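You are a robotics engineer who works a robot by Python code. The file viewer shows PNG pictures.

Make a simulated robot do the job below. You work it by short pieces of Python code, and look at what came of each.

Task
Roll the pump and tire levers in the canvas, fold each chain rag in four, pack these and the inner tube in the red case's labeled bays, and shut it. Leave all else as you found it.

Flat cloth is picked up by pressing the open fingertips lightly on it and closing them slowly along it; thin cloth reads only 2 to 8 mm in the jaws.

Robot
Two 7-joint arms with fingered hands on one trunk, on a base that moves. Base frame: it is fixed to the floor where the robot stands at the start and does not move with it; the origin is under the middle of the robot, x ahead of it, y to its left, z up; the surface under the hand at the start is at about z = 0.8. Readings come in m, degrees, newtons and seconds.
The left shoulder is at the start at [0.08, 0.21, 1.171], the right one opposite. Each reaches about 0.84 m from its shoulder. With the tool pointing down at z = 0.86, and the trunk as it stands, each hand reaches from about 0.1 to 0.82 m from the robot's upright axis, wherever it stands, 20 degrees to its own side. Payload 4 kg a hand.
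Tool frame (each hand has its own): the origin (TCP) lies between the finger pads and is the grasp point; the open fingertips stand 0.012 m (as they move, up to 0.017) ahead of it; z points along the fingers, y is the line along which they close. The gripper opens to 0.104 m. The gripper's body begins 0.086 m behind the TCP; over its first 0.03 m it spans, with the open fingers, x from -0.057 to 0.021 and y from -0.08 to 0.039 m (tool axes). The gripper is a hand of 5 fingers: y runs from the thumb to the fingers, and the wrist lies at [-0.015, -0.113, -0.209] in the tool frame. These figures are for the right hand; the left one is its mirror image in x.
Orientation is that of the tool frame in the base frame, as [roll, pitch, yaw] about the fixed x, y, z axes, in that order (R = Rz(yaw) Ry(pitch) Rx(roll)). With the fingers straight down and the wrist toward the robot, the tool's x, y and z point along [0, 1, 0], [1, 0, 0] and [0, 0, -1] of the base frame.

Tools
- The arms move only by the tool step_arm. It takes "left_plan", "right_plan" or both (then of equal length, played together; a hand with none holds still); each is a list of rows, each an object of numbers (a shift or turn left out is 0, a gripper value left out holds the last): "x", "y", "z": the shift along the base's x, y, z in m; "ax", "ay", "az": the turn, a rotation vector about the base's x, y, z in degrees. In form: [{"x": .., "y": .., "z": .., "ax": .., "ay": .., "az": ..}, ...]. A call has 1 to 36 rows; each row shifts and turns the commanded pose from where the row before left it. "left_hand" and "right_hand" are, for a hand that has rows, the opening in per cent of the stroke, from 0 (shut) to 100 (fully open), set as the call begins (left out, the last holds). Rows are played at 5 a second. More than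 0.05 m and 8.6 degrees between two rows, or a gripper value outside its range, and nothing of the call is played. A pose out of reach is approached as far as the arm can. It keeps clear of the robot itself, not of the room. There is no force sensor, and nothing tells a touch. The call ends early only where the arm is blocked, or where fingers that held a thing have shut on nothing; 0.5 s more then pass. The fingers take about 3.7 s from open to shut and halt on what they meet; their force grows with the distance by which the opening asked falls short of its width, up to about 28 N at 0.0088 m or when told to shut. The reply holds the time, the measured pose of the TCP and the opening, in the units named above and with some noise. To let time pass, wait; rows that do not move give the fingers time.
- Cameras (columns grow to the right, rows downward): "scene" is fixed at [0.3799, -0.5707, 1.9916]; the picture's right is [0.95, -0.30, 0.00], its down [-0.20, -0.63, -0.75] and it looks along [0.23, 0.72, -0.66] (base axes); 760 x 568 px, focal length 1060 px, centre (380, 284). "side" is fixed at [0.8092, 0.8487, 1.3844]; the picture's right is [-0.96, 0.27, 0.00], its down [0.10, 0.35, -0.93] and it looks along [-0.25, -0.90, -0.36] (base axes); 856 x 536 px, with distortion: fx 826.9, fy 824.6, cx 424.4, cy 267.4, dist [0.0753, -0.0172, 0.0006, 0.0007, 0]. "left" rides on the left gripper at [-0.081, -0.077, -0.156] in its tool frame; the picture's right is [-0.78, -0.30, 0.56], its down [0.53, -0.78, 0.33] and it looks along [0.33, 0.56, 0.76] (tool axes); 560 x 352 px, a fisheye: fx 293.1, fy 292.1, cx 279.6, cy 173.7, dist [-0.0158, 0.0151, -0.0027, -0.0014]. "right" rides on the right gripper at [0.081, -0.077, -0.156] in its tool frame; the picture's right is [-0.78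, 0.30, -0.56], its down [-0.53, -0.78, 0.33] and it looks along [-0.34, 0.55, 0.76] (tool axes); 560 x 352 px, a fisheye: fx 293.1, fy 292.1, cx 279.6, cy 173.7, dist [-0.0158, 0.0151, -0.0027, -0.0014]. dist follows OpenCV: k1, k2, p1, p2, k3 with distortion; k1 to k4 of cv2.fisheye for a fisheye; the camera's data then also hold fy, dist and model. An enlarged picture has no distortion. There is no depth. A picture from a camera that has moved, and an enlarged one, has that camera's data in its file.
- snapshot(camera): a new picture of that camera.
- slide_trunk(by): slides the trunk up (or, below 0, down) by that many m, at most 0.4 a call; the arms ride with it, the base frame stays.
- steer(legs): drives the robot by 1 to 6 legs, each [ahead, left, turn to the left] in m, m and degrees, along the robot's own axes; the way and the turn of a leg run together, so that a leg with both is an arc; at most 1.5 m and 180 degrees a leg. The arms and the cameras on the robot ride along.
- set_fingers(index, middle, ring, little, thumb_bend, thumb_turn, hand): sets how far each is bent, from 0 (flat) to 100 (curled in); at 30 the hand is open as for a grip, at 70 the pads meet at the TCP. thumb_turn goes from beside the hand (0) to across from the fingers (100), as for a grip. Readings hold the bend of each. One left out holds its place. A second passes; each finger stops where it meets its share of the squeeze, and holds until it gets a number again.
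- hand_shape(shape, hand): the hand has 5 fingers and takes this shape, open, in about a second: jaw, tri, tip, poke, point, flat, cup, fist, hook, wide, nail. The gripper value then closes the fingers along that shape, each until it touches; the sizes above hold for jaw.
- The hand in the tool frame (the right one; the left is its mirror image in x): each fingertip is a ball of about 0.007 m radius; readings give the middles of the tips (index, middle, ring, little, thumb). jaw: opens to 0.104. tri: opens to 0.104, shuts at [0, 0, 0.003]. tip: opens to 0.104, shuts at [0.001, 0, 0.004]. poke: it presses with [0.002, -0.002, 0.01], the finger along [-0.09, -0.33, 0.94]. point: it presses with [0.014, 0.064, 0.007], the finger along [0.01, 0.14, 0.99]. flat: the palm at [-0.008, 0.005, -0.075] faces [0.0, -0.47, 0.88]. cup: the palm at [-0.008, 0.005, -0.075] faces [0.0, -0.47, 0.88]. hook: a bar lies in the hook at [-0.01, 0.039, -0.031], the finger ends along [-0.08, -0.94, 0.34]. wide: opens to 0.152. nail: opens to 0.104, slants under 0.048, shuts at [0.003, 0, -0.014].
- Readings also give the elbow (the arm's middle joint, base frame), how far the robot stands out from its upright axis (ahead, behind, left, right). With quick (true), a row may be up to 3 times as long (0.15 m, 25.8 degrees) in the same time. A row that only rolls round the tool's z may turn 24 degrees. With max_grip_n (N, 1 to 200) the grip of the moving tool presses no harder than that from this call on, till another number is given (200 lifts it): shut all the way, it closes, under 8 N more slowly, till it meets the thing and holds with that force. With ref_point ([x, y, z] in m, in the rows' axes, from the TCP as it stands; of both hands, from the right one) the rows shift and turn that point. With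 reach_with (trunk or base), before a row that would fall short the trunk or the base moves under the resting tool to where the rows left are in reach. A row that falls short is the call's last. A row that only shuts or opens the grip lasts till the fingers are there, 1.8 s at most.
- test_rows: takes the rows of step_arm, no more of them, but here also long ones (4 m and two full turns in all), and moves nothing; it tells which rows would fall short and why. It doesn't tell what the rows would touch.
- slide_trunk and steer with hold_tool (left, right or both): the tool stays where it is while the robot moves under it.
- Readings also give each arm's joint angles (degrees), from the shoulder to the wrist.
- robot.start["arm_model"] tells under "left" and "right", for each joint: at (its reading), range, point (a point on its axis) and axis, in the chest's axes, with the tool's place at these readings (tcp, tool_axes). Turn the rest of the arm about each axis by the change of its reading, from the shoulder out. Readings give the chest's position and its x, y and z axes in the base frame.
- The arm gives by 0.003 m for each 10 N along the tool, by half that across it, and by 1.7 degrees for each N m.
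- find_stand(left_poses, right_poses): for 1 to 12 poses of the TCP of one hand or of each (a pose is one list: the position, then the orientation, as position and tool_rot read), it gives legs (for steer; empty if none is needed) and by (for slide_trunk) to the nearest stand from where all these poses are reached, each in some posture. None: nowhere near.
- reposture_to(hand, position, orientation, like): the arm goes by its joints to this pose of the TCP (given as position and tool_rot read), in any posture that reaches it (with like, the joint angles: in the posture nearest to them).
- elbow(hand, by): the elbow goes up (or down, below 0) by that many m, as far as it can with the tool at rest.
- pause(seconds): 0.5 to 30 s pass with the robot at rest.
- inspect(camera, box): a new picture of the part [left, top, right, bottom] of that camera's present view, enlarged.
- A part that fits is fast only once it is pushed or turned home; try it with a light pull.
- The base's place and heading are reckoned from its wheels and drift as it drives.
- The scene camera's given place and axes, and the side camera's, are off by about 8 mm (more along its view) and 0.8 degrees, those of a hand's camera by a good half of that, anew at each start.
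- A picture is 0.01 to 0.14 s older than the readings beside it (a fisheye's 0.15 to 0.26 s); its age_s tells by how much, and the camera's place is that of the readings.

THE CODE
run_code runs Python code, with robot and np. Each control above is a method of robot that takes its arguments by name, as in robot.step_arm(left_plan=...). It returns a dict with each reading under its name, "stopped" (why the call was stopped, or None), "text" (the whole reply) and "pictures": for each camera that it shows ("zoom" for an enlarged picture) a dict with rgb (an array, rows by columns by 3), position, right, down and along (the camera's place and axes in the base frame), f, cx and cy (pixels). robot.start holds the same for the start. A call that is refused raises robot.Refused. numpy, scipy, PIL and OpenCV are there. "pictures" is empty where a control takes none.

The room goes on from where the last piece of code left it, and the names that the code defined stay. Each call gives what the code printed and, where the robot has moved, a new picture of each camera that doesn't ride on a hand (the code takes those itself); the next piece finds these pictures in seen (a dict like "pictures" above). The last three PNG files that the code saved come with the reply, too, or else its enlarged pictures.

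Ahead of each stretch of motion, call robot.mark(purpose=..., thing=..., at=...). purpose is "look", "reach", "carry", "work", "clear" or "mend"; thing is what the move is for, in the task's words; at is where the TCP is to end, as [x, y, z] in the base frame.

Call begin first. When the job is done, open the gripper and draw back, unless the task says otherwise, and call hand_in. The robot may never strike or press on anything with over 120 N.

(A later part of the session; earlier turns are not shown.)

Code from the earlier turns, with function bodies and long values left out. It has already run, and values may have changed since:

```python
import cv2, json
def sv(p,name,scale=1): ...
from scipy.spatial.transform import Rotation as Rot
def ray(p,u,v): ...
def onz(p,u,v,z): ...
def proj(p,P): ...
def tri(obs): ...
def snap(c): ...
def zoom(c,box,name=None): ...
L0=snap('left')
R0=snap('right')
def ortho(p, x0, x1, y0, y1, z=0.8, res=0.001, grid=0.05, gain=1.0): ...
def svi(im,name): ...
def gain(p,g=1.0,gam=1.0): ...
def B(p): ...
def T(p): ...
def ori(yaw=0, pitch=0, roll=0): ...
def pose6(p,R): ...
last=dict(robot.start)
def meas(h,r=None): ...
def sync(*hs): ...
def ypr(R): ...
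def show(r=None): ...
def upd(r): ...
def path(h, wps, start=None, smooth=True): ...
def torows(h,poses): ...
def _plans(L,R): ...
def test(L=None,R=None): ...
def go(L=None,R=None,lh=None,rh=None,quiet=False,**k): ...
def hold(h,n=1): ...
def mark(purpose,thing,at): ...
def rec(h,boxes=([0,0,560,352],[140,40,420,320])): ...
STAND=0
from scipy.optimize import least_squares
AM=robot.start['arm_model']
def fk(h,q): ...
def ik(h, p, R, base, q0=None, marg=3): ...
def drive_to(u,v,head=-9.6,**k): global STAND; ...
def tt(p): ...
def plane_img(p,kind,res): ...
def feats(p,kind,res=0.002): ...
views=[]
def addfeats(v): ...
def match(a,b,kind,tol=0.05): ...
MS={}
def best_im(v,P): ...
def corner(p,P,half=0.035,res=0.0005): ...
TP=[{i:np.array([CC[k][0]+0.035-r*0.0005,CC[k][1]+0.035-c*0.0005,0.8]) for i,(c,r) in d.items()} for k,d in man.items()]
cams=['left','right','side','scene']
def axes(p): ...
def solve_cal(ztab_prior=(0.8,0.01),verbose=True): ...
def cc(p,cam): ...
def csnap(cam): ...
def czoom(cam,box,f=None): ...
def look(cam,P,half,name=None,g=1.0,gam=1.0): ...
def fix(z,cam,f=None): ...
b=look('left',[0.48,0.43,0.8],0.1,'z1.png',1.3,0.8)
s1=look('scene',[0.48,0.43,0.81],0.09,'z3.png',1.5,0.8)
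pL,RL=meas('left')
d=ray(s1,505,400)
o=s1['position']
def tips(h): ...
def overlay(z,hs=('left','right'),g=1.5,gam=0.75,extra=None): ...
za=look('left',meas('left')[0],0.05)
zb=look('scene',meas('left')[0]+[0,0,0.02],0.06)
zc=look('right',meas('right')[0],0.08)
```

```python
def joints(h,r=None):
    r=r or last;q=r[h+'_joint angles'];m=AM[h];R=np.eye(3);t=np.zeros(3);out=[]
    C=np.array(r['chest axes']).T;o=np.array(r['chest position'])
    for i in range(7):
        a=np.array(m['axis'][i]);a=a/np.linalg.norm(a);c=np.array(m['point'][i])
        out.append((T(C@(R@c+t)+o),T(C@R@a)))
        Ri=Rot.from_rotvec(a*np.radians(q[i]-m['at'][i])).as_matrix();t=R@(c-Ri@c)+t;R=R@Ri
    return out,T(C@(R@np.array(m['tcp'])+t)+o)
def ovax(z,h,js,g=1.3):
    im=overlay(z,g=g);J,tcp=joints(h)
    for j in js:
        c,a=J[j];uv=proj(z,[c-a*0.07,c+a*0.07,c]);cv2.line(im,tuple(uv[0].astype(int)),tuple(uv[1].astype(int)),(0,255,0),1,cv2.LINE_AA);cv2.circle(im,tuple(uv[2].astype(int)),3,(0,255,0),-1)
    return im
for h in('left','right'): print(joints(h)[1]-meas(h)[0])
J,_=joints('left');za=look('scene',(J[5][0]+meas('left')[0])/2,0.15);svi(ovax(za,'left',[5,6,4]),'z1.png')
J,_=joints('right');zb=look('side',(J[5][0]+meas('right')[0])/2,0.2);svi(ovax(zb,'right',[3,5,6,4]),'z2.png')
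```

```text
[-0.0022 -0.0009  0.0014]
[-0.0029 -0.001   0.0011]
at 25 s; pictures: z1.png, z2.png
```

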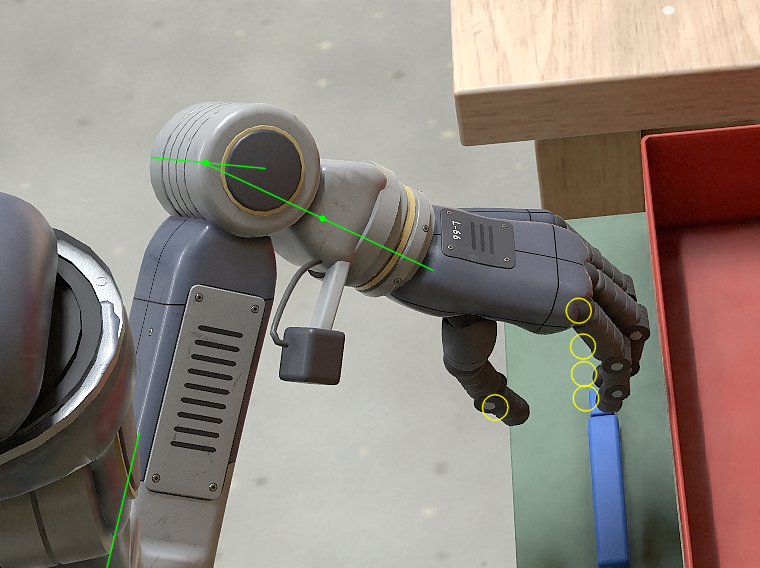

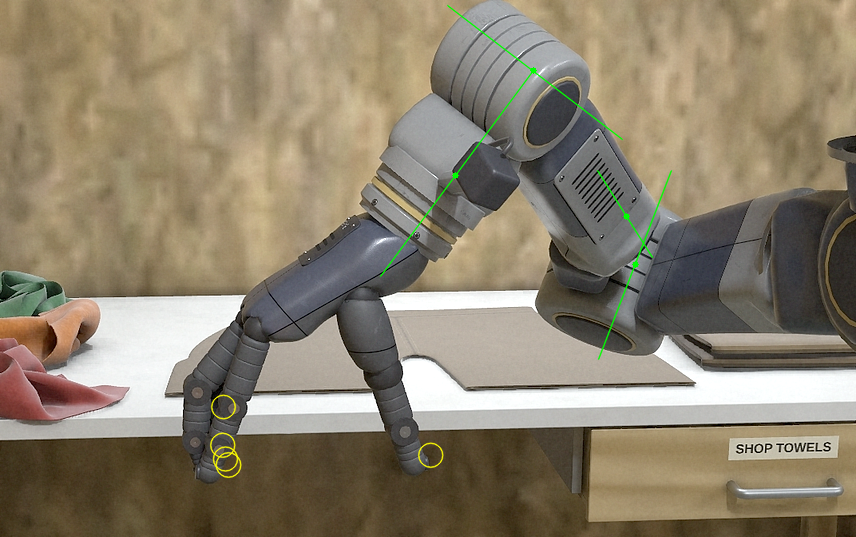

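```python
def czoom(cam,box,f=None):
    f=f or tt(snap(cam));z=tt(zoom(cam,box));z['A0']=axes(f);q=cc(z,cam);q['raw']={k:v for k,v in z.items() if k!='rgb'};q['ref']={k:v for k,v in f.items() if k!='rgb'};q['stand']=STAND;return q
za=look('left',meas('left')[0],0.05);zs_=look('scene',meas('left')[0]+[0,0,0.02],0.06);zc=look('right',meas('right')[0],0.08)
J,_=joints('right');zb=look('side',(J[5][0]+meas('right')[0])/2,0.2)
KP=[]
def addkp(z,X,u,v,sig=0.001): KP.append((z['cam'],z['ref'],ray(z['raw'],u,v),np.array(X),z['stand'],sig))
tl,tr=tips('left'),tips('right')
addkp(za,tl[0],279,118);addkp(za,tl[1],213,158);addkp(za,tl[4],337,354,0.002)
addkp(zs_,tl[0],568,364);addkp(zs_,tl[4],331,397);addkp(zs_,tl[1],558,300,0.002)
addkp(zc,tr[0],308,88);addkp(zc,tr[1],341,111);addkp(zc,tr[2],378,128);addkp(zc,tr[4],212,413,0.002)
addkp(zb,tr[0],209,469);addkp(zb,tr[4],411,461)
def solve_cal(ztab_prior=(0.8,0.01),verbose=True,hp=0.005):
    ns=max(v['stand'] for v in views)
    def unpack(x): return {c:x[6*i:6*i+6] for i,c in enumerate(cams)},x[24:28],np.vstack([np.zeros(3),x[28:].reshape(-1,3)])
    def rays(x,i,P):
        C,pl,dr=unpack(x);v=views[i];A=axes(v['ref']);c=C[v['cam']]
        o=v['ref']['position'];d=P-o;d=d/np.linalg.norm(d,axis=-1,keepdims=True)
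        d=Rot.from_rotvec(A@c[3:]).apply(d);o=o+A@c[:3]
        s=dr[v['stand']];Rz=Rot.from_rotvec([0,0,s[2]])
        return Rz.apply(o)+[s[0],s[1],0],Rz.apply(d)
    def res(x,parts=False):
        C,pl,dr=unpack(x);out=[];n=np.array([1,pl[1],pl[2]])
        for (i,j),M in MS.items():
            M=M[::max(1,len(M)//40)];Q=[]
            for k,vi in enumerate((i,j)):
                o,d=rays(x,vi,M[:,k]);Q.append(o+d*((pl[0]-n@(o-[0,0,1]))/(d@n))[:,None])
            out.append(((Q[0]-Q[1])[:,1:]/0.005).ravel())
        w=np.concatenate(out);out=[]
        for tp in TP:
            Q=[]
            for i,P in tp.items():
                o,d=rays(x,i,P);Q.append(o+d*(pl[3]-o[2])/d[2])
            Q=np.array(Q);out.append(((Q-Q.mean(0))[:,:2]/0.0008).ravel())
        t=np.concatenate(out);out=[];kk=[]
        for cam,ref,d,X,st,sig in KP:
            A=axes(ref);c=C[cam];d=Rot.from_rotvec(A@c[3:]).apply(d);o=ref['position']+A@c[:3]
            if cam in('side','scene'): s=dr[st];X=Rot.from_rotvec([0,0,s[2]]).apply(X)+[s[0],s[1],0]
            e=(X-o)-d*((X-o)@d);out.append(e/sig);kk.append(e*1000)
        k=np.concatenate(out)
        pr=[np.r_[C[c][:3]/(hp if i<2 else 0.008),C[c][3:]/np.radians(0.45 if i<2 else 0.8)] for i,c in enumerate(cams)]
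        pr=np.concatenate(pr+[(np.diff(dr,axis=0)/[0.004,0.004,0.008]).ravel(),[pl[2]/0.002,(pl[3]-ztab_prior[0])/ztab_prior[1]]])
        if parts: return w*5,t*0.8,np.array(kk)
        return np.r_[w,t,k,pr]
    x0=np.zeros(28+3*ns);x0[24]=1.02;x0[27]=0.8
    s=least_squares(res,x0,loss='soft_l1',x_scale=0.01)
    sd=np.sqrt(np.diag(np.linalg.inv(s.jac.T@s.jac)));C,pl,dr=unpack(s.x);Cs,pls,drs=unpack(sd)
    if verbose:
        for c in cams: print(c,(C[c][:3]*1000).round(1),np.degrees(C[c][3:]).round(2),'+-',(Cs[c][:3]*1000).round(1),np.degrees(Cs[c][3:]).round(2))
        print('planes',pl,pls);print('drift',dr);w,t,k=res(s.x,True);print('rms mm wall',w.std(),'table',t.std());print(k.round(1))
    return C,pl,dr
CORR,PL,DR=solve_cal()
za=look('left',meas('left')[0],0.05);zs_=look('scene',meas('left')[0]+[0,0,0.02],0.06);zc=look('right',meas('right')[0],0.08)
svi(overlay(za),'z1.png');svi(overlay(zs_),'z2.png');svi(overlay(zc),'z3.png')
```

```text
left [-0.4  5.  -9.6] [ 0.08  0.39 -0.31] +- [0.6 0.6 0.8] [0.06 0.06 0.05]
right [-1.9  6.3 -6.8] [-0.08 -0.32  0.18] +- [0.6 0.6 0.7] [0.07 0.07 0.07]
side [-3.5 -1.9  0.2] [-0.12  0.31 -0.08] +- [2.8 2.9 1.4] [0.13 0.13 0.08]
scene [  2.6  -5.6 -17.4] [-0.86  0.24 -0.1 ] +- [3.1 4.5 2.1] [0.18 0.12 0.09]
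planes [ 1.0197 -0.0022  0.001   0.8006] [0.0008 0.0016 0.0017 0.0008]
drift [[ 0.      0.      0.    ]
 [ 0.0019 -0.0017  0.0052]]
rms mm wall 1.2112870835029155 table 0.4108437491499851
[[ 0.7  0.   0.6]
 [ 0.5 -0.8 -0. ]
 [ 2.   1.2  1.8]
 [-0.7 -0.3 -0.2]
 [-0.1  1.   0.8]
 [ 0.1 -0.5 -0.4]
 [-0.2 -0.4 -0. ]
 [-0.4  0.  -0.4]
 [-0.4  0.1 -0.4]
 [ 2.5  0.6  0.1]
 [-0.4  0.1 -0.4]
 [-0.6 -0.   0.3]]
at 25 s; pictures: z1.png, z2.png, z3.png
```

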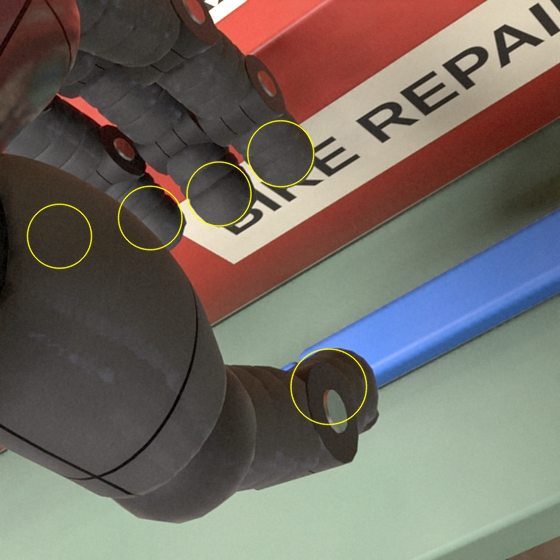

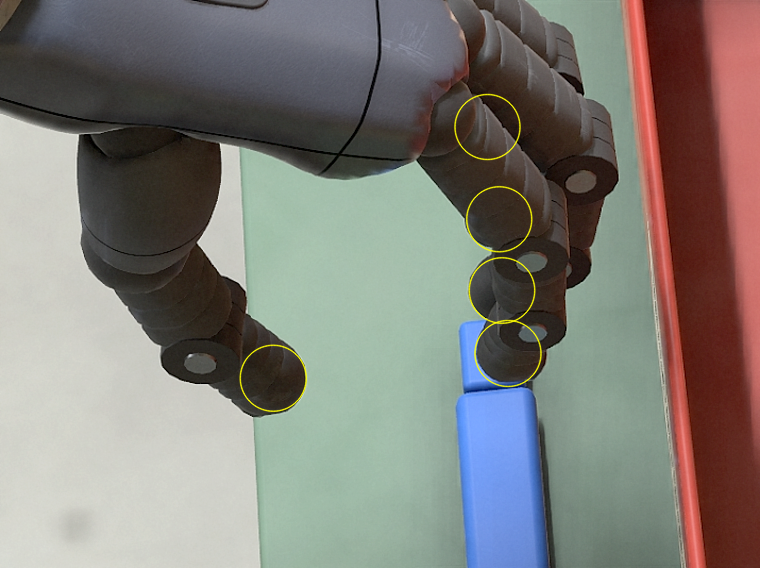

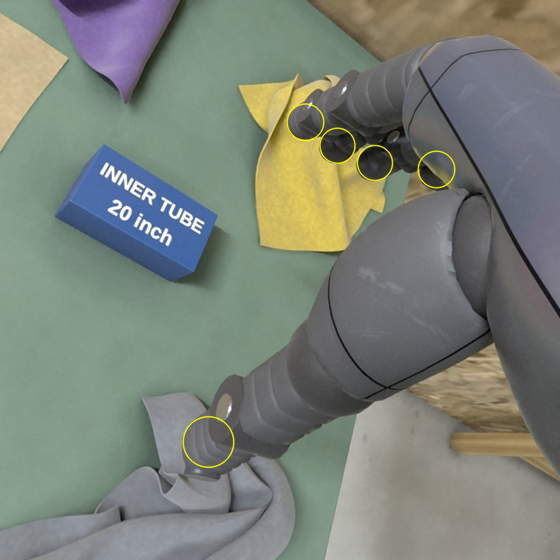

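```python
ZT=0.8003
b=look('left',[0.47,0.43,0.8],0.1)
svi(ortho(b,0.39,0.55,0.3,0.56,z=0.807,res=0.0004,grid=0.02,gain=1.3),'z2.png')
s1=look('scene',[0.47,0.43,0.81],0.09)
svi(ortho(s1,0.39,0.55,0.3,0.56,z=0.807,res=0.0004,grid=0.02,gain=1.3),'z1.png')
svi(ortho(s1,0.39,0.55,0.3,0.56,z=0.885,res=0.0004,grid=0.02,gain=1.3),'z3.png')
test(path('left',[([0.422,0.413,0.85],ori(0,0),4),([0.422,0.413,0.8115],None,3),([0.444,0.413,0.8115],None,6),([0.444,0.413,0.9],None,6)]));
```

```text
left_plan 19 max step 0.0219 max turn 2.5
every row is in reach
left fingertips at the last pose, as now bent (base frame): [[0.529, 0.322, 0.897], [0.531, 0.339, 0.897], [0.535, 0.354, 0.901], [0.54, 0.37, 0.913], [0.479, 0.336, 0.898]]
at 25 s; pictures: scene, side, z2.png, z1.png, z3.png
```

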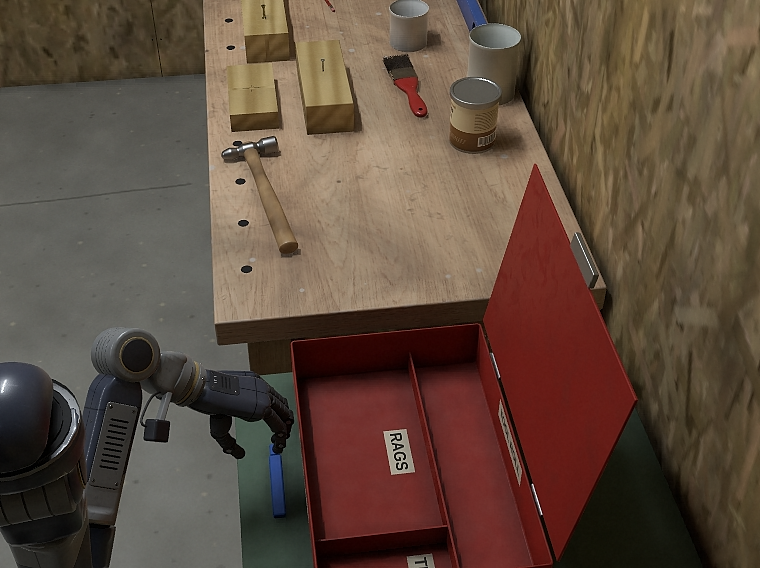

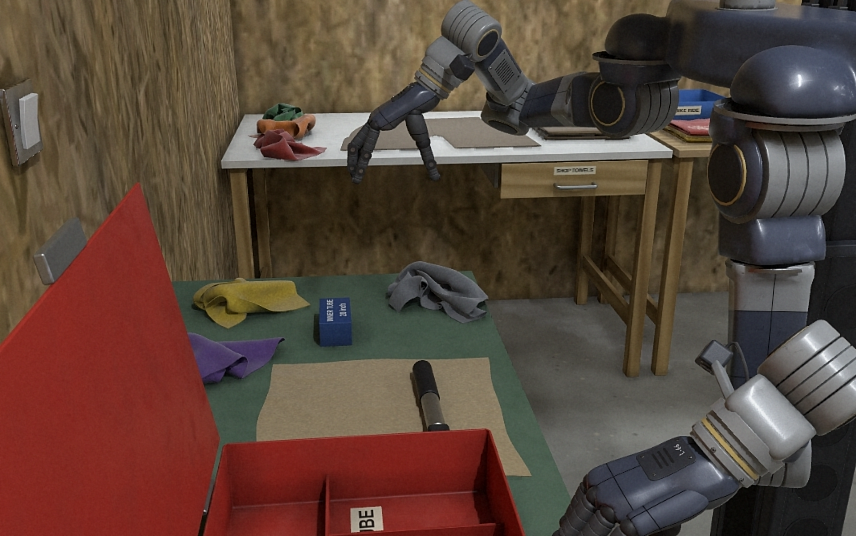

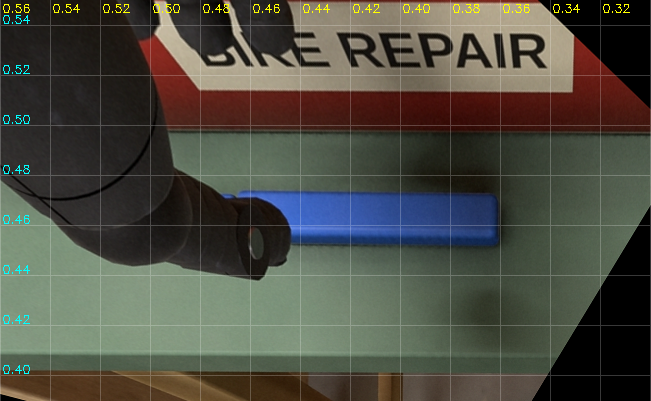

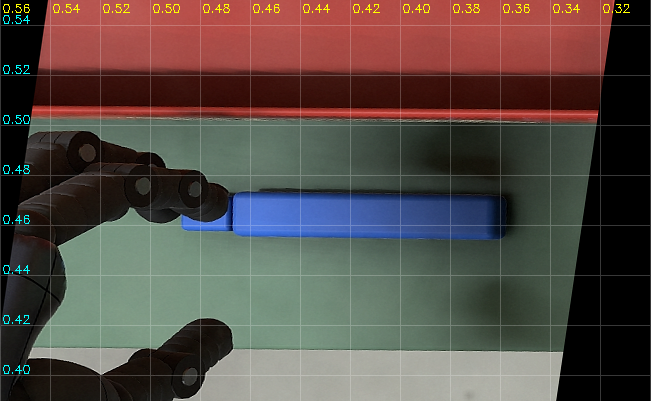

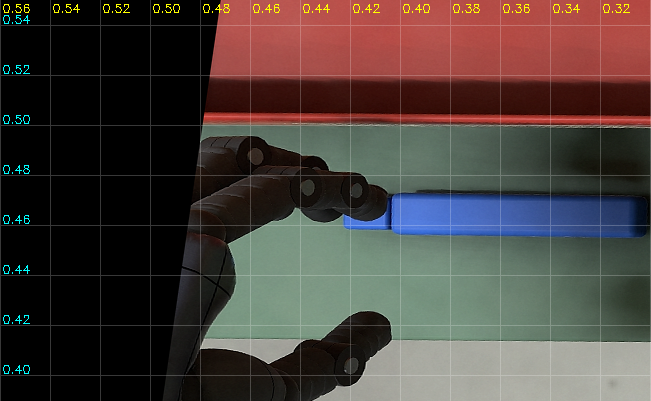

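```python
mark('reach','blue tire lever',[0.423,0.413,0.8115])
go(path('left',[([0.422,0.413,0.875],ori(0,2),5),([0.4235,0.413,0.84],ori(0,0),5),([0.4245,0.413,0.8115],None,4)]),lh=100)
s1=look('scene',[0.46,0.42,0.82],0.07);svi(overlay(s1),'z1.png')
b=look('left',[0.46,0.42,0.81],0.07);svi(overlay(b),'z2.png');print(tips('left'))
```

```text
t 27.8 stopped None base [0.1326, -0.0433, -10.1] chest z 1.1714
  left [0.4227 0.4108 0.8125] [ 0.  -0.1 -0.2] err [-1.8 -2.2  1. ] gap 0.1035 jaw q [88.8, 2.8, -19.3, 113.7, 35.7, -99.2, -57.5] elb [0.21 0.19 0.87]
  right [ 0.5698 -0.2514  1.0601] [0.  0.1 0.1] err [-0.2 -1.4  0.1] gap 0.1038 jaw q [61.6, 82.2, -59.0, 121.1, 68.1, -98.0, 48.6] elb [ 0.34 -0.5   1.12]
[[0.4803 0.404  0.8092]
 [0.4817 0.422  0.8081]
 [0.4816 0.4386 0.8126]
 [0.479  0.453  0.83  ]
 [0.3626 0.4109 0.8101]]
at 28 s; pictures: scene, side, z1.png, z2.png
```

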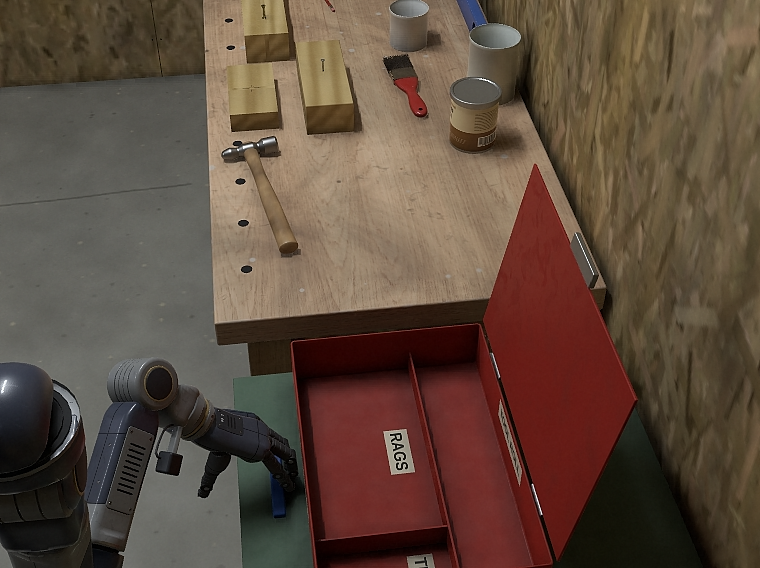

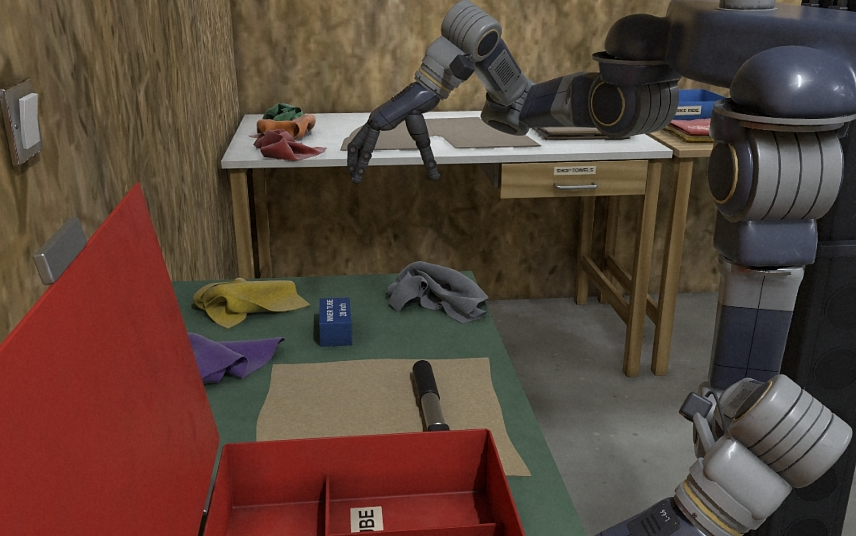

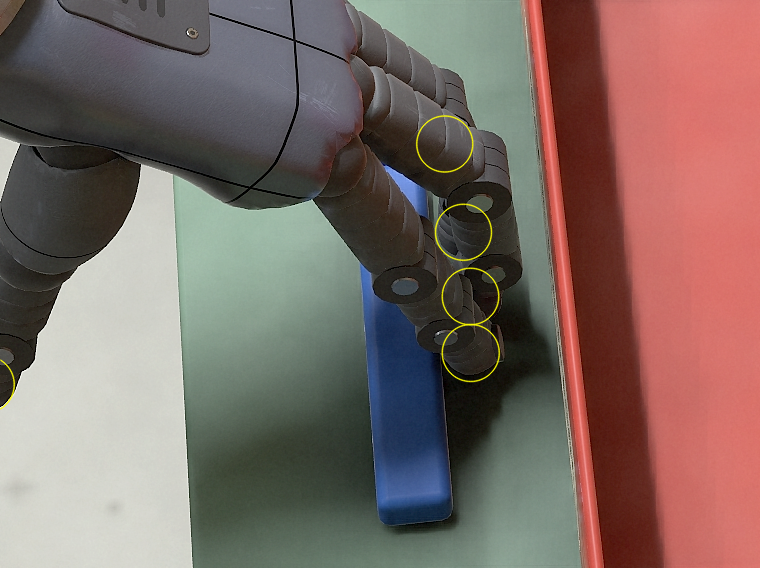

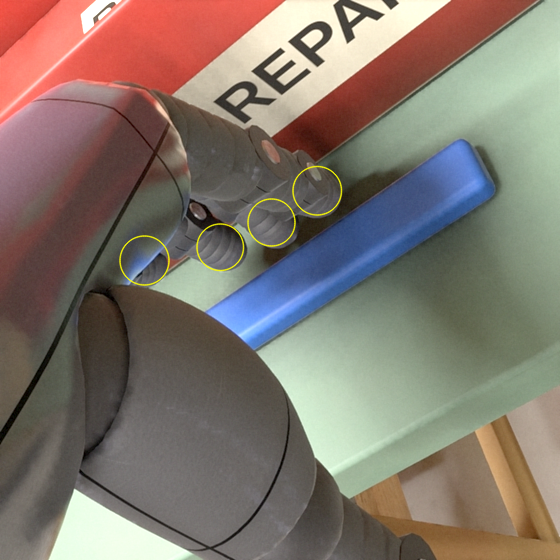

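```python
mark('reach','blue tire lever',[0.444,0.413,0.811])
go(path('left',[([0.4245,0.413,0.811],None,2),([0.4445,0.413,0.811],None,14),(None,None,2)],smooth=False),lh=0,max_grip_n=10)
print(tips('left'))
s1=look('scene',[0.45,0.42,0.82],0.07);svi(overlay(s1),'z1.png')
b=look('left',[0.45,0.42,0.81],0.07);svi(overlay(b),'z2.png')
```

```text
t 36.4 stopped None base [0.1326, -0.0433, -10.1] chest z 1.1714
  left [0.4427 0.4118 0.8126] [ 0.1 -0.1  0. ] err [-1.8 -1.2  1.6] gap 0.0047 jaw q [86.1, 4.5, -21.0, 112.2, 34.7, -96.7, -54.0] elb [0.21 0.19 0.87]
  right [ 0.5698 -0.2515  1.0601] [0.  0.1 0.1] err [-0.2 -1.5  0.1] gap 0.1038 jaw q [61.6, 82.2, -59.0, 121.1, 68.1, -98.0, 48.6] elb [ 0.34 -0.5   1.12]
[[0.4486 0.4041 0.8085]
 [0.4441 0.4227 0.8085]
 [0.4419 0.4396 0.8124]
 [0.4444 0.455  0.8247]
 [0.4185 0.4108 0.8096]]
at 36 s; pictures: scene, side, z1.png, z2.png
```

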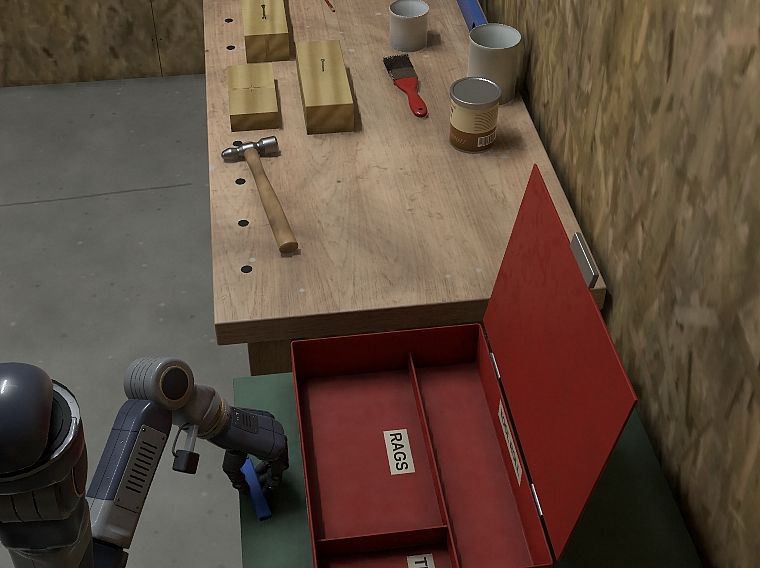

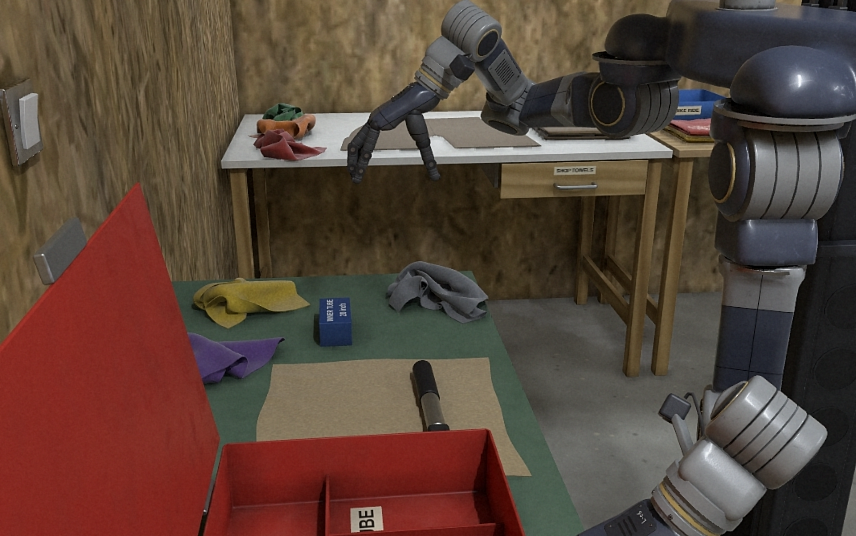

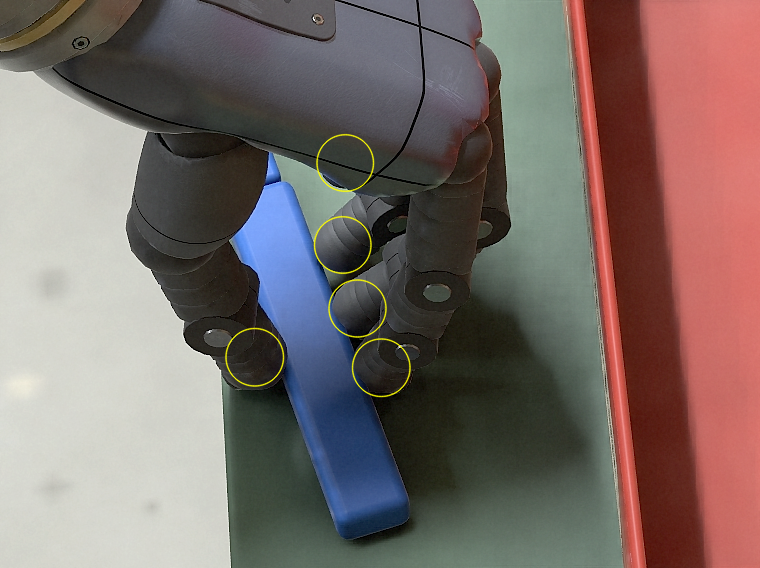

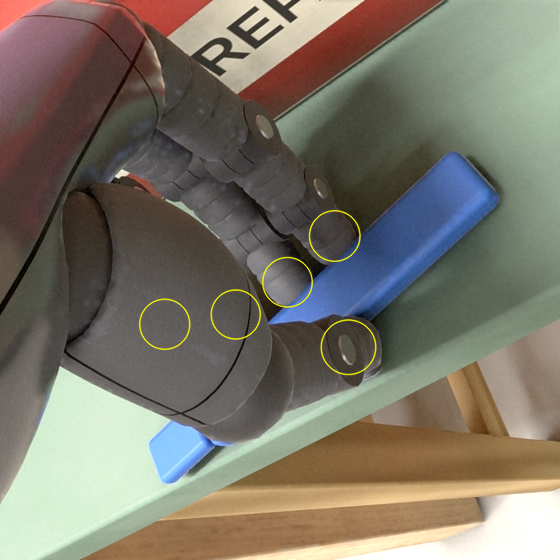

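```python
svi(ortho(b,0.39,0.55,0.3,0.56,z=0.807,res=0.0004,grid=0.02,gain=1.3),'z3.png')
mark('carry','blue tire lever',[0.50,0.0,0.815])
go(path('left',[([0.4445,0.413,0.83],None,3),([0.455,0.38,0.905],None,4),([0.49,0.12,0.91],ori(-8,0),9),([0.50,0.02,0.87],ori(-14,0),5)]))
b=look('left',meas('left')[0],0.1,'z1.png',1.3,0.8)
c_=look('right',[0.52,0,0.83],0.14,'z2.png',1.3,0.8)
print(tips('left'))
```

```text
t 41.9 stopped None base [0.1326, -0.0433, -10.1] chest z 1.1711
  left [0.4988 0.02   0.8716] [-14.1   0.2   0. ] err [-1.2 -0.   1.6] gap 0.005 jaw q [28.9, 8.0, -68.1, 127.4, -8.9, -96.7, 23.9] elb [0.24 0.22 0.87]
  right [ 0.5699 -0.252   1.06  ] [0.  0.1 0.1] err [-0.1 -2.   0. ] gap 0.1038 jaw q [61.6, 82.2, -58.9, 121.1, 68.2, -98.0, 48.6] elb [ 0.34 -0.5   1.12]
[[0.5026 0.011  0.8675]
 [0.5037 0.0293 0.8676]
 [0.5048 0.0471 0.8714]
 [0.5109 0.0615 0.8837]
 [0.4765 0.0238 0.8687]]
at 42 s; pictures: scene, side, z3.png, z1.png, z2.png
```

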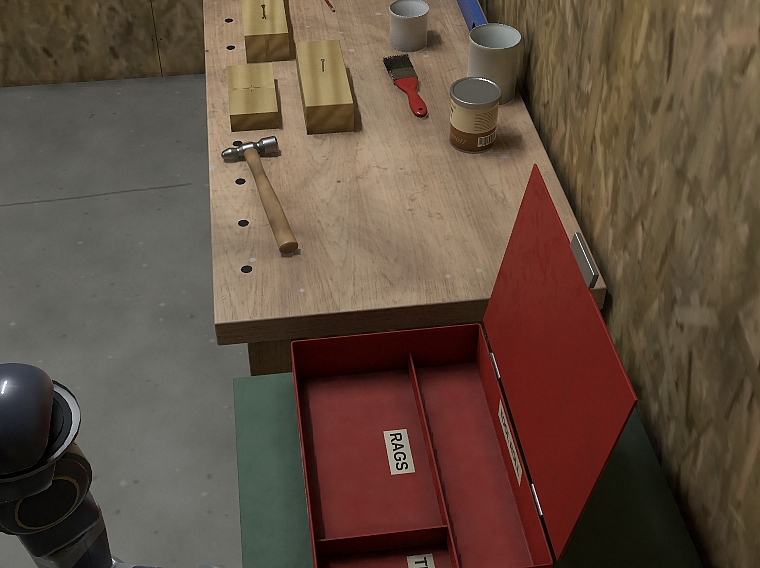

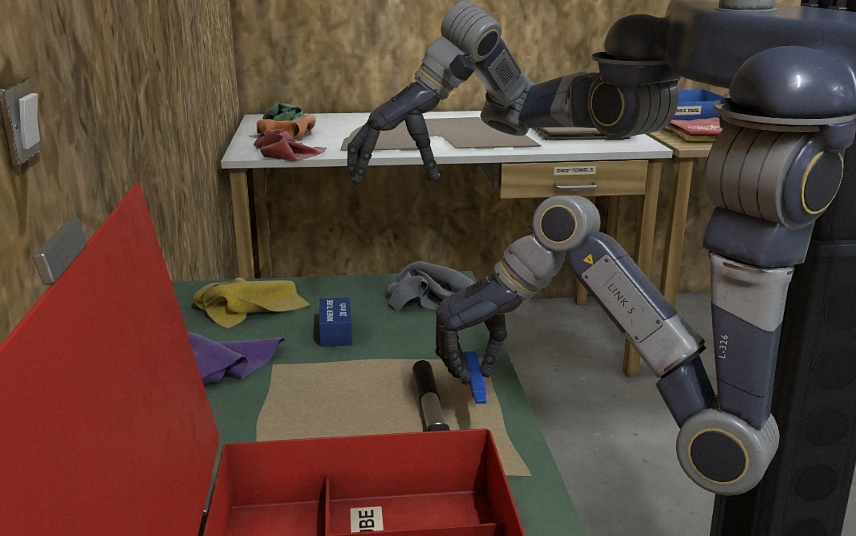

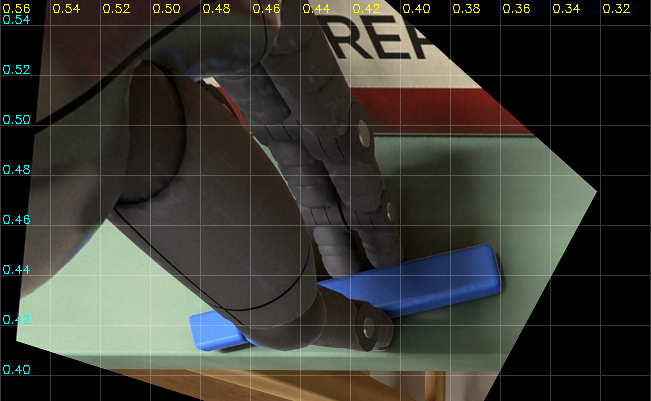

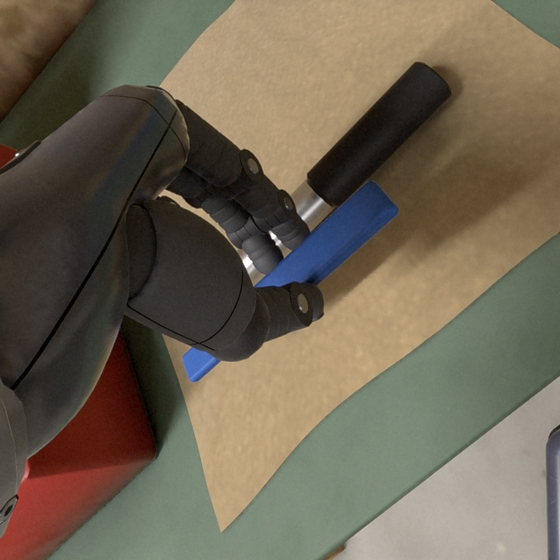

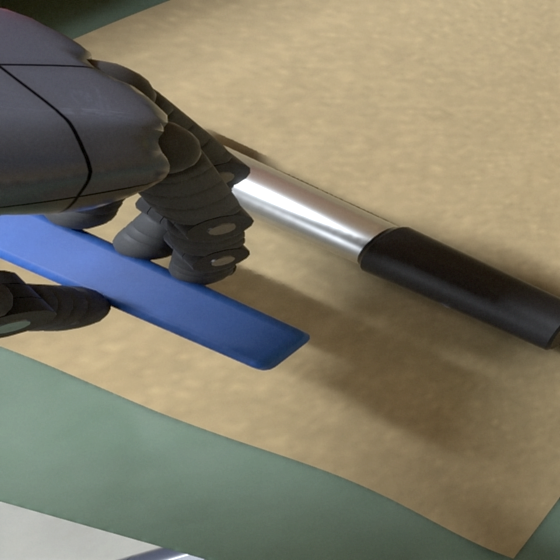

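```python
svi(ortho(b,0.42,0.62,-0.15,0.18,z=0.816,res=0.0005,grid=0.02,gain=1.3),'z1.png')
svi(ortho(b,0.42,0.62,-0.15,0.18,z=0.866,res=0.0005,grid=0.02,gain=1.3),'z2.png')
print(tri([(b,374,182),(c_,309,337)]),tri([(b,399,210),(c_,270,368)]),last['left_bend'])
```

```text
(array([ 0.4958, -0.0301,  0.8622]), array([0.0011, 0.0011])) (array([ 0.4806, -0.0288,  0.8586]), array([0.0004, 0.0004])) [70.0, 71.0, 72.0, 72.0, 59.0, 100.0]
at 42 s; pictures: z1.png, z2.png
```

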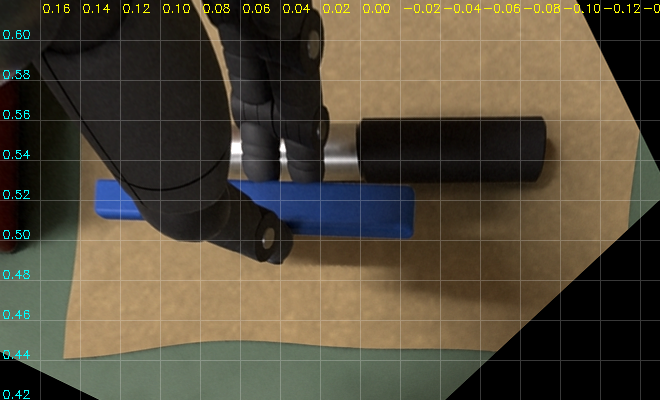

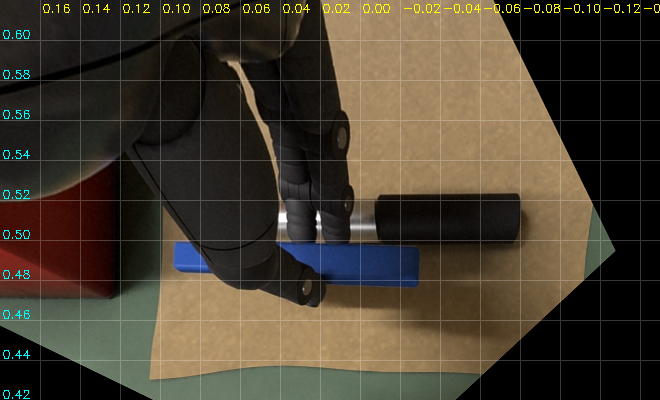

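```python
def Ry(p): return Rot.from_euler('y',-p,degrees=True).as_matrix()
Rpl=Ry(20)@ori(-13,0)
Lp=path('left',[([0.508,0.002,0.845],Rpl,4),([0.511,-0.002,0.8205],None,4)])
test(Lp)
mark('carry','blue tire lever',[0.511,-0.002,0.8205])
go(Lp);print(tips('left'))
mark('clear','blue tire lever',[0.50,0.0,0.9])
upd(robot.set_fingers(thumb_bend=51,hand='left'));print(tips('left'),last['left_bend'])
go(path('left',[([0.510,-0.002,0.835],None,2),([0.505,0.02,0.93],ori(0,15),5)]))
b=look('left',[0.52,0,0.81],0.14)
svi(ortho(b,0.42,0.62,-0.15,0.18,z=0.809,res=0.0005,grid=0.02,gain=1.3),'z1.png')
c_=look('right',[0.52,0,0.81],0.14,'z2.png',1.3,0.8)
```

```text
left_plan 8 max step 0.0091 max turn 5.0
every row is in reach
left fingertips at the last pose, as now bent (base frame): [[0.506, -0.097, 0.819], [0.509, -0.08, 0.82], [0.511, -0.061, 0.823], [0.515, -0.048, 0.837], [0.482, -0.08, 0.811]]
t 43.9 stopped None base [0.1326, -0.0433, -10.1] chest z 1.1713
  left [ 0.5088 -0.0031  0.8216] [-12.3  19.8   4.5] err [-2.2 -1.1  1.1] gap 0.0056 jaw q [19.7, -29.8, -51.0, 119.3, -40.9, -44.1, 15.9] elb [0.06 0.15 0.92]
  right [ 0.5697 -0.2522  1.0599] [0.  0.1 0.1] err [-0.3 -2.2 -0.1] gap 0.1038 jaw q [61.6, 82.2, -59.0, 121.1, 68.1, -98.0, 48.6] elb [ 0.34 -0.5   1.12]
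[[ 0.5149 -0.0107  0.8199]
 [ 0.5156  0.007   0.8194]
 [ 0.5145  0.0232  0.8237]
 [ 0.5154  0.0386  0.8369]
 [ 0.4878 -0.0006  0.8112]]
[[ 0.515  -0.0102  0.82  ]
 [ 0.5157  0.0075  0.8195]
 [ 0.5146  0.0238  0.8237]
 [ 0.5154  0.0392  0.8369]
 [ 0.4851  0.006   0.8112]] [69.0, 71.0, 72.0, 72.0, 58.0, 100.0]
t 47.2 stopped None base [0.1326, -0.0433, -10.1] chest z 1.1712
  left [0.5033 0.0193 0.931 ] [ 0.1 14.8  0.2] err [-1.7 -0.7  1. ] gap 0.0276 fingers q [54.1, -24.7, -96.3, 132.4, -49.4, -80.7, 15.8] elb [0.13 0.1  0.9 ]
  right [ 0.57   -0.2524  1.0599] [0.  0.1 0.1] err [-0.  -2.4 -0.1] gap 0.1038 jaw q [61.5, 82.2, -58.9, 121.1, 68.1, -98.0, 48.6] elb [ 0.34 -0.5   1.12]
at 47 s; pictures: scene, side, z1.png, z2.png
```

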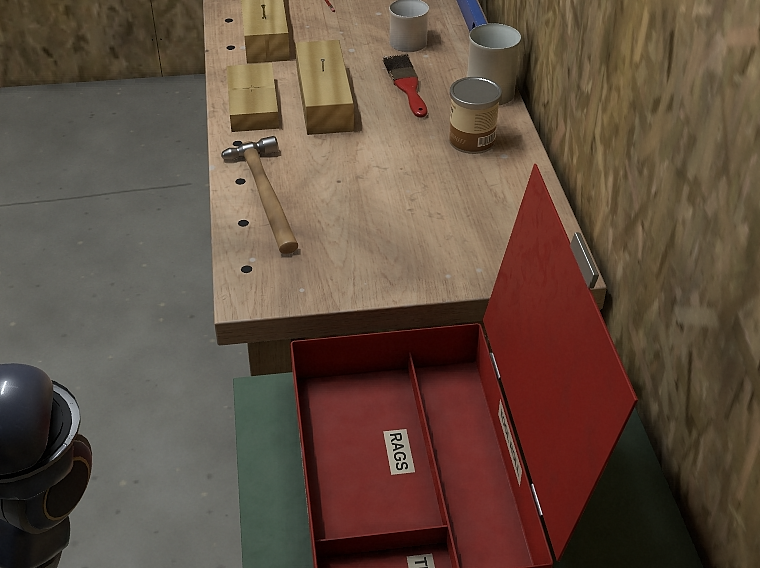

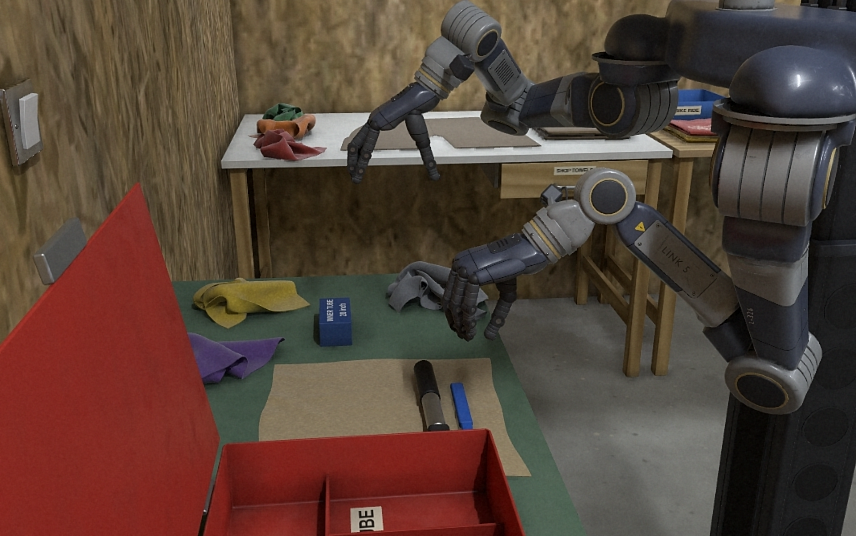

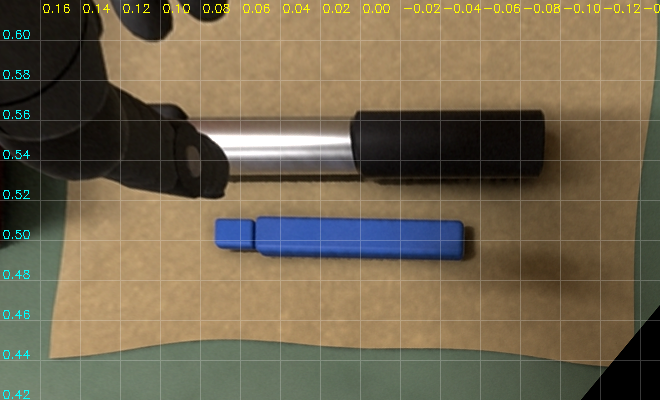

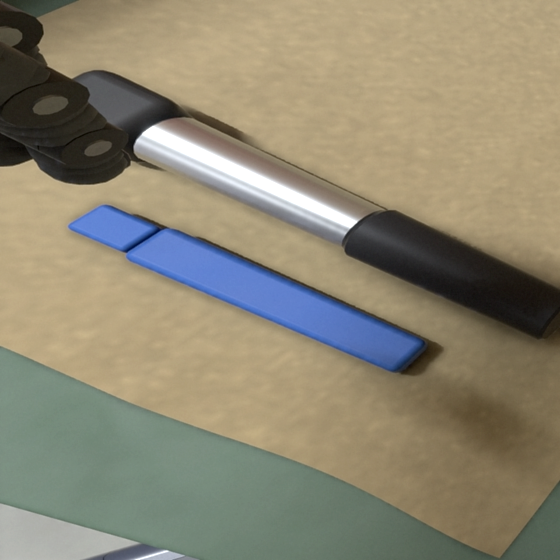

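```python
cS=csnap('scene');cD=csnap('side');cL0=cc(tt(L0),'left');cR0=cc(tt(R0),'right')
def st0(p):
    q=dict(p);s=DR[-1];Rz=Rot.from_rotvec([0,0,-s[2]]).as_matrix();q['position']=Rz@(q['position']-[s[0],s[1],0])
    for k in('right','down','along'): q[k]=Rz@q[k]
    return q
cL0=st0(cL0);cR0=st0(cR0)
print('lid top right',tri([(cS,637,401),(cD,139,182)]))
print('lid top left',tri([(cS,535,164),(cL0,405/2,88/2)]))
print('rim far-right',tri([(cR0,340/2,226/2),(cL0,864/2,95/2),(cD,222,445)]))
print('rim near-right',tri([(cR0,123/2,459/2),(cL0,992/2,290/2),(cD,489,430)]))
print('rim far-left',tri([(cL0,563/2,246/2),(cS,481,324)]))
print('rim near-left',tri([(cL0,607/2,456/2),(cS,291,341)]))
print('hinge R',tri([(cS,537,500),(cR0,277/2,161/2),(cL0,794/2,121/2)]))
print('hinge L',tri([(cS,495,366),(cR0,141/2,30/2),(cL0,623/2,208/2)]))
base=(0.138,-0.021,1.171)
q1=ik('left',[0.55,0.36,1.22],ori(0,20),base,q0=[55,75,-55,100,50,-85,35]);print(q1)
q0=np.array(last['left_joint angles'])
for s in np.linspace(0,1,9):
    p,R,pts=fk('left',q0+(q1[0]-q0)*s);print((p+base).round(3),ypr(R),(pts[3]+base).round(2))
```

```text
lid top right (array([0.8446, 0.1837, 1.1757]), array([0.0005, 0.0005]))
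lid top left (array([0.8493, 0.6163, 1.1703]), array([0.0017, 0.0017]))
rim far-right (array([0.7902, 0.1862, 0.8816]), array([0.0015, 0.0028, 0.0021]))
rim near-right (array([0.5032, 0.1867, 0.8809]), array([0.0023, 0.0017, 0.0023]))
rim far-left (array([0.7943, 0.614 , 0.8812]), array([0.0005, 0.0005]))
rim near-left (array([0.5041, 0.6154, 0.8846]), array([0.0008, 0.0008]))
hinge R (array([0.7935, 0.2795, 0.8867]), array([0.0004, 0.0005, 0.0002]))
hinge L (array([0.7945, 0.5173, 0.8879]), array([0.0018, 0.0024, 0.0009]))
(array([  77.,   82.,  -25.,  109.,   78., -101.,   17.]), np.float64(0.0), np.float64(0.0), array([0.27, 0.48, 1.11]))
[0.499 0.022 0.932] [ 0.6 15.   0.1] [0.13 0.1  0.9 ]
[0.529 0.071 0.895] [ 1.6 11.3  3.2] [0.17 0.15 0.88]
[0.557 0.135 0.877] [4.  8.1 4.7] [0.2  0.2  0.87]
[0.58  0.205 0.883] [7.1 6.4 4.7] [0.23 0.26 0.88]
[0.596 0.271 0.916] [10.   6.4  3.3] [0.26 0.32 0.9 ]
[0.604 0.326 0.973] [11.4  8.2  1.1] [0.27 0.37 0.94]
[0.599 0.362 1.049] [10.4 11.6 -1. ] [0.28 0.42 0.99]
[0.581 0.373 1.136] [ 6.5 16.1 -1.8] [0.28 0.45 1.05]
[0.548 0.355 1.221] [-0.5 20.5 -0.1] [0.27 0.48 1.11]
at 47 s; pictures: none, as the robot has not moved
```

```python
HU,HZ=0.794,0.887
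def lidpt(al,s,v,n=0):
    a=np.radians(al);return np.array([HU-s*np.cos(a)+n*np.sin(a),v,HZ+s*np.sin(a)+n*np.cos(a)])
def lidR(ah,beta):
    a=np.radians(ah);bt=np.radians(beta);s=np.array([-np.cos(a),0,np.sin(a)]);n=np.array([np.sin(a),0,np.cos(a)])
    z=-s*np.cos(bt)+np.array([0,1,0])*np.sin(bt);return np.stack([np.cross(n,z),n,z],1)
print(np.degrees(np.arctan2(1.175-HZ,-(0.845-HU))),np.hypot(1.175-HZ,0.845-HU))
for al,ah in[(100,85),(60,62),(25,42)]:
    print(ik('right',lidpt(al,0.258,0.215),lidR(ah,45),(0.21,0.10,1.171),q0=[20,60,-60,80,30,-50,40]),ypr(lidR(ah,45)))
print(ik('left',[0.92,0.47,0.812],ori(),(0.21,0.10,1.171),q0=[30,70,-80,40,50,-50,35]))
print(ik('left',[0.92,0.47,0.812],ori(),(0.23,0.15,1.171),q0=[30,70,-80,40,50,-50,35]))
Lp=path('left',[([0.52,0.10,1.04],ori(0,15),4),([0.55,0.30,1.17],ori(0,20),7)])
Rp=path('right',[([0.68,-0.10,1.19],lidR(85,45),11)])
test(Lp,Rp)
mark('reach','lid of the red case',lidpt(100,0.258,0.215))
go(Lp,Rp,lh=40,rh=50);
```

```text
100.0420236355295 0.2924807685985525
(array([  3.,  76., -45.,  71.,  47., -67.,  64.]), np.float64(0.0), np.float64(0.0), array([ 0.57, -0.14,  1.09])) [ 5.   7.1 44.8]
(array([  6.,  47., -55., 119.,   6., -73.,  75.]), np.float64(0.0), np.float64(0.0), array([ 0.5 , -0.15,  0.96])) [25.1 36.9 38.6]
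(array([ 13., -29., -55., 123., -12., -10.,  16.]), np.float64(0.0), np.float64(0.0), array([ 0.13, -0.09,  0.91])) [36.6 57.5 28.2]
(array([ 35.,  68., -71.,  32.,  66., -45.,  -5.]), np.float64(0.0), np.float64(0.0), array([0.5 , 0.48, 1.06]))
(array([ 39.,  67., -79.,  48.,  59., -46.,  12.]), np.float64(0.0), np.float64(0.0), array([0.51, 0.55, 1.05]))
left_plan 11 max step 0.0363 max turn 0.7
right_plan 11 max step 0.0206 max turn 4.1
left hand would fall short: row 6, 7, 8, 9, 10, 11 (row 6: joint 1, 2 at its end (1 is at the shoulder); short by 0.031 m and 1.0 degrees; another posture of the arm reaches the last pose; with reach_with the robot looks for a place from which the rows are in reach)
left fingertips at the last pose, as now bent (base frame): [[0.597, 0.196, 1.17], [0.596, 0.214, 1.168], [0.594, 0.23, 1.171], [0.595, 0.246, 1.183], [0.559, 0.209, 1.156]]
right fingertips at the last pose, as now bent (base frame): [[0.71, -0.216, 1.198], [0.71, -0.228, 1.185], [0.709, -0.242, 1.176], [0.702, -0.266, 1.179], [0.595, -0.202, 1.184]]
t 49.6 stopped None base [0.1326, -0.0433, -10.1] chest z 1.1714
  left [0.5223 0.1255 1.0651] [ 0.1 15.9  0.4] err [ -27.7 -174.5 -104.9] gap 0.0387 jaw q [106.4, -66.5, -128.5, 142.3, -58.7, -98.9, -43.9] elb [ 0.28 -0.08  1.04]
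  right [ 0.6288 -0.1698  1.131 ] [ 1.8  2.9 24.5] err [-51.2 -69.8 -59. ] gap 0.0512 jaw q [49.4, 81.2, -49.0, 107.2, 74.3, -89.3, 55.2] elb [ 0.39 -0.47  1.11]
at 50 s; pictures: scene, side
```

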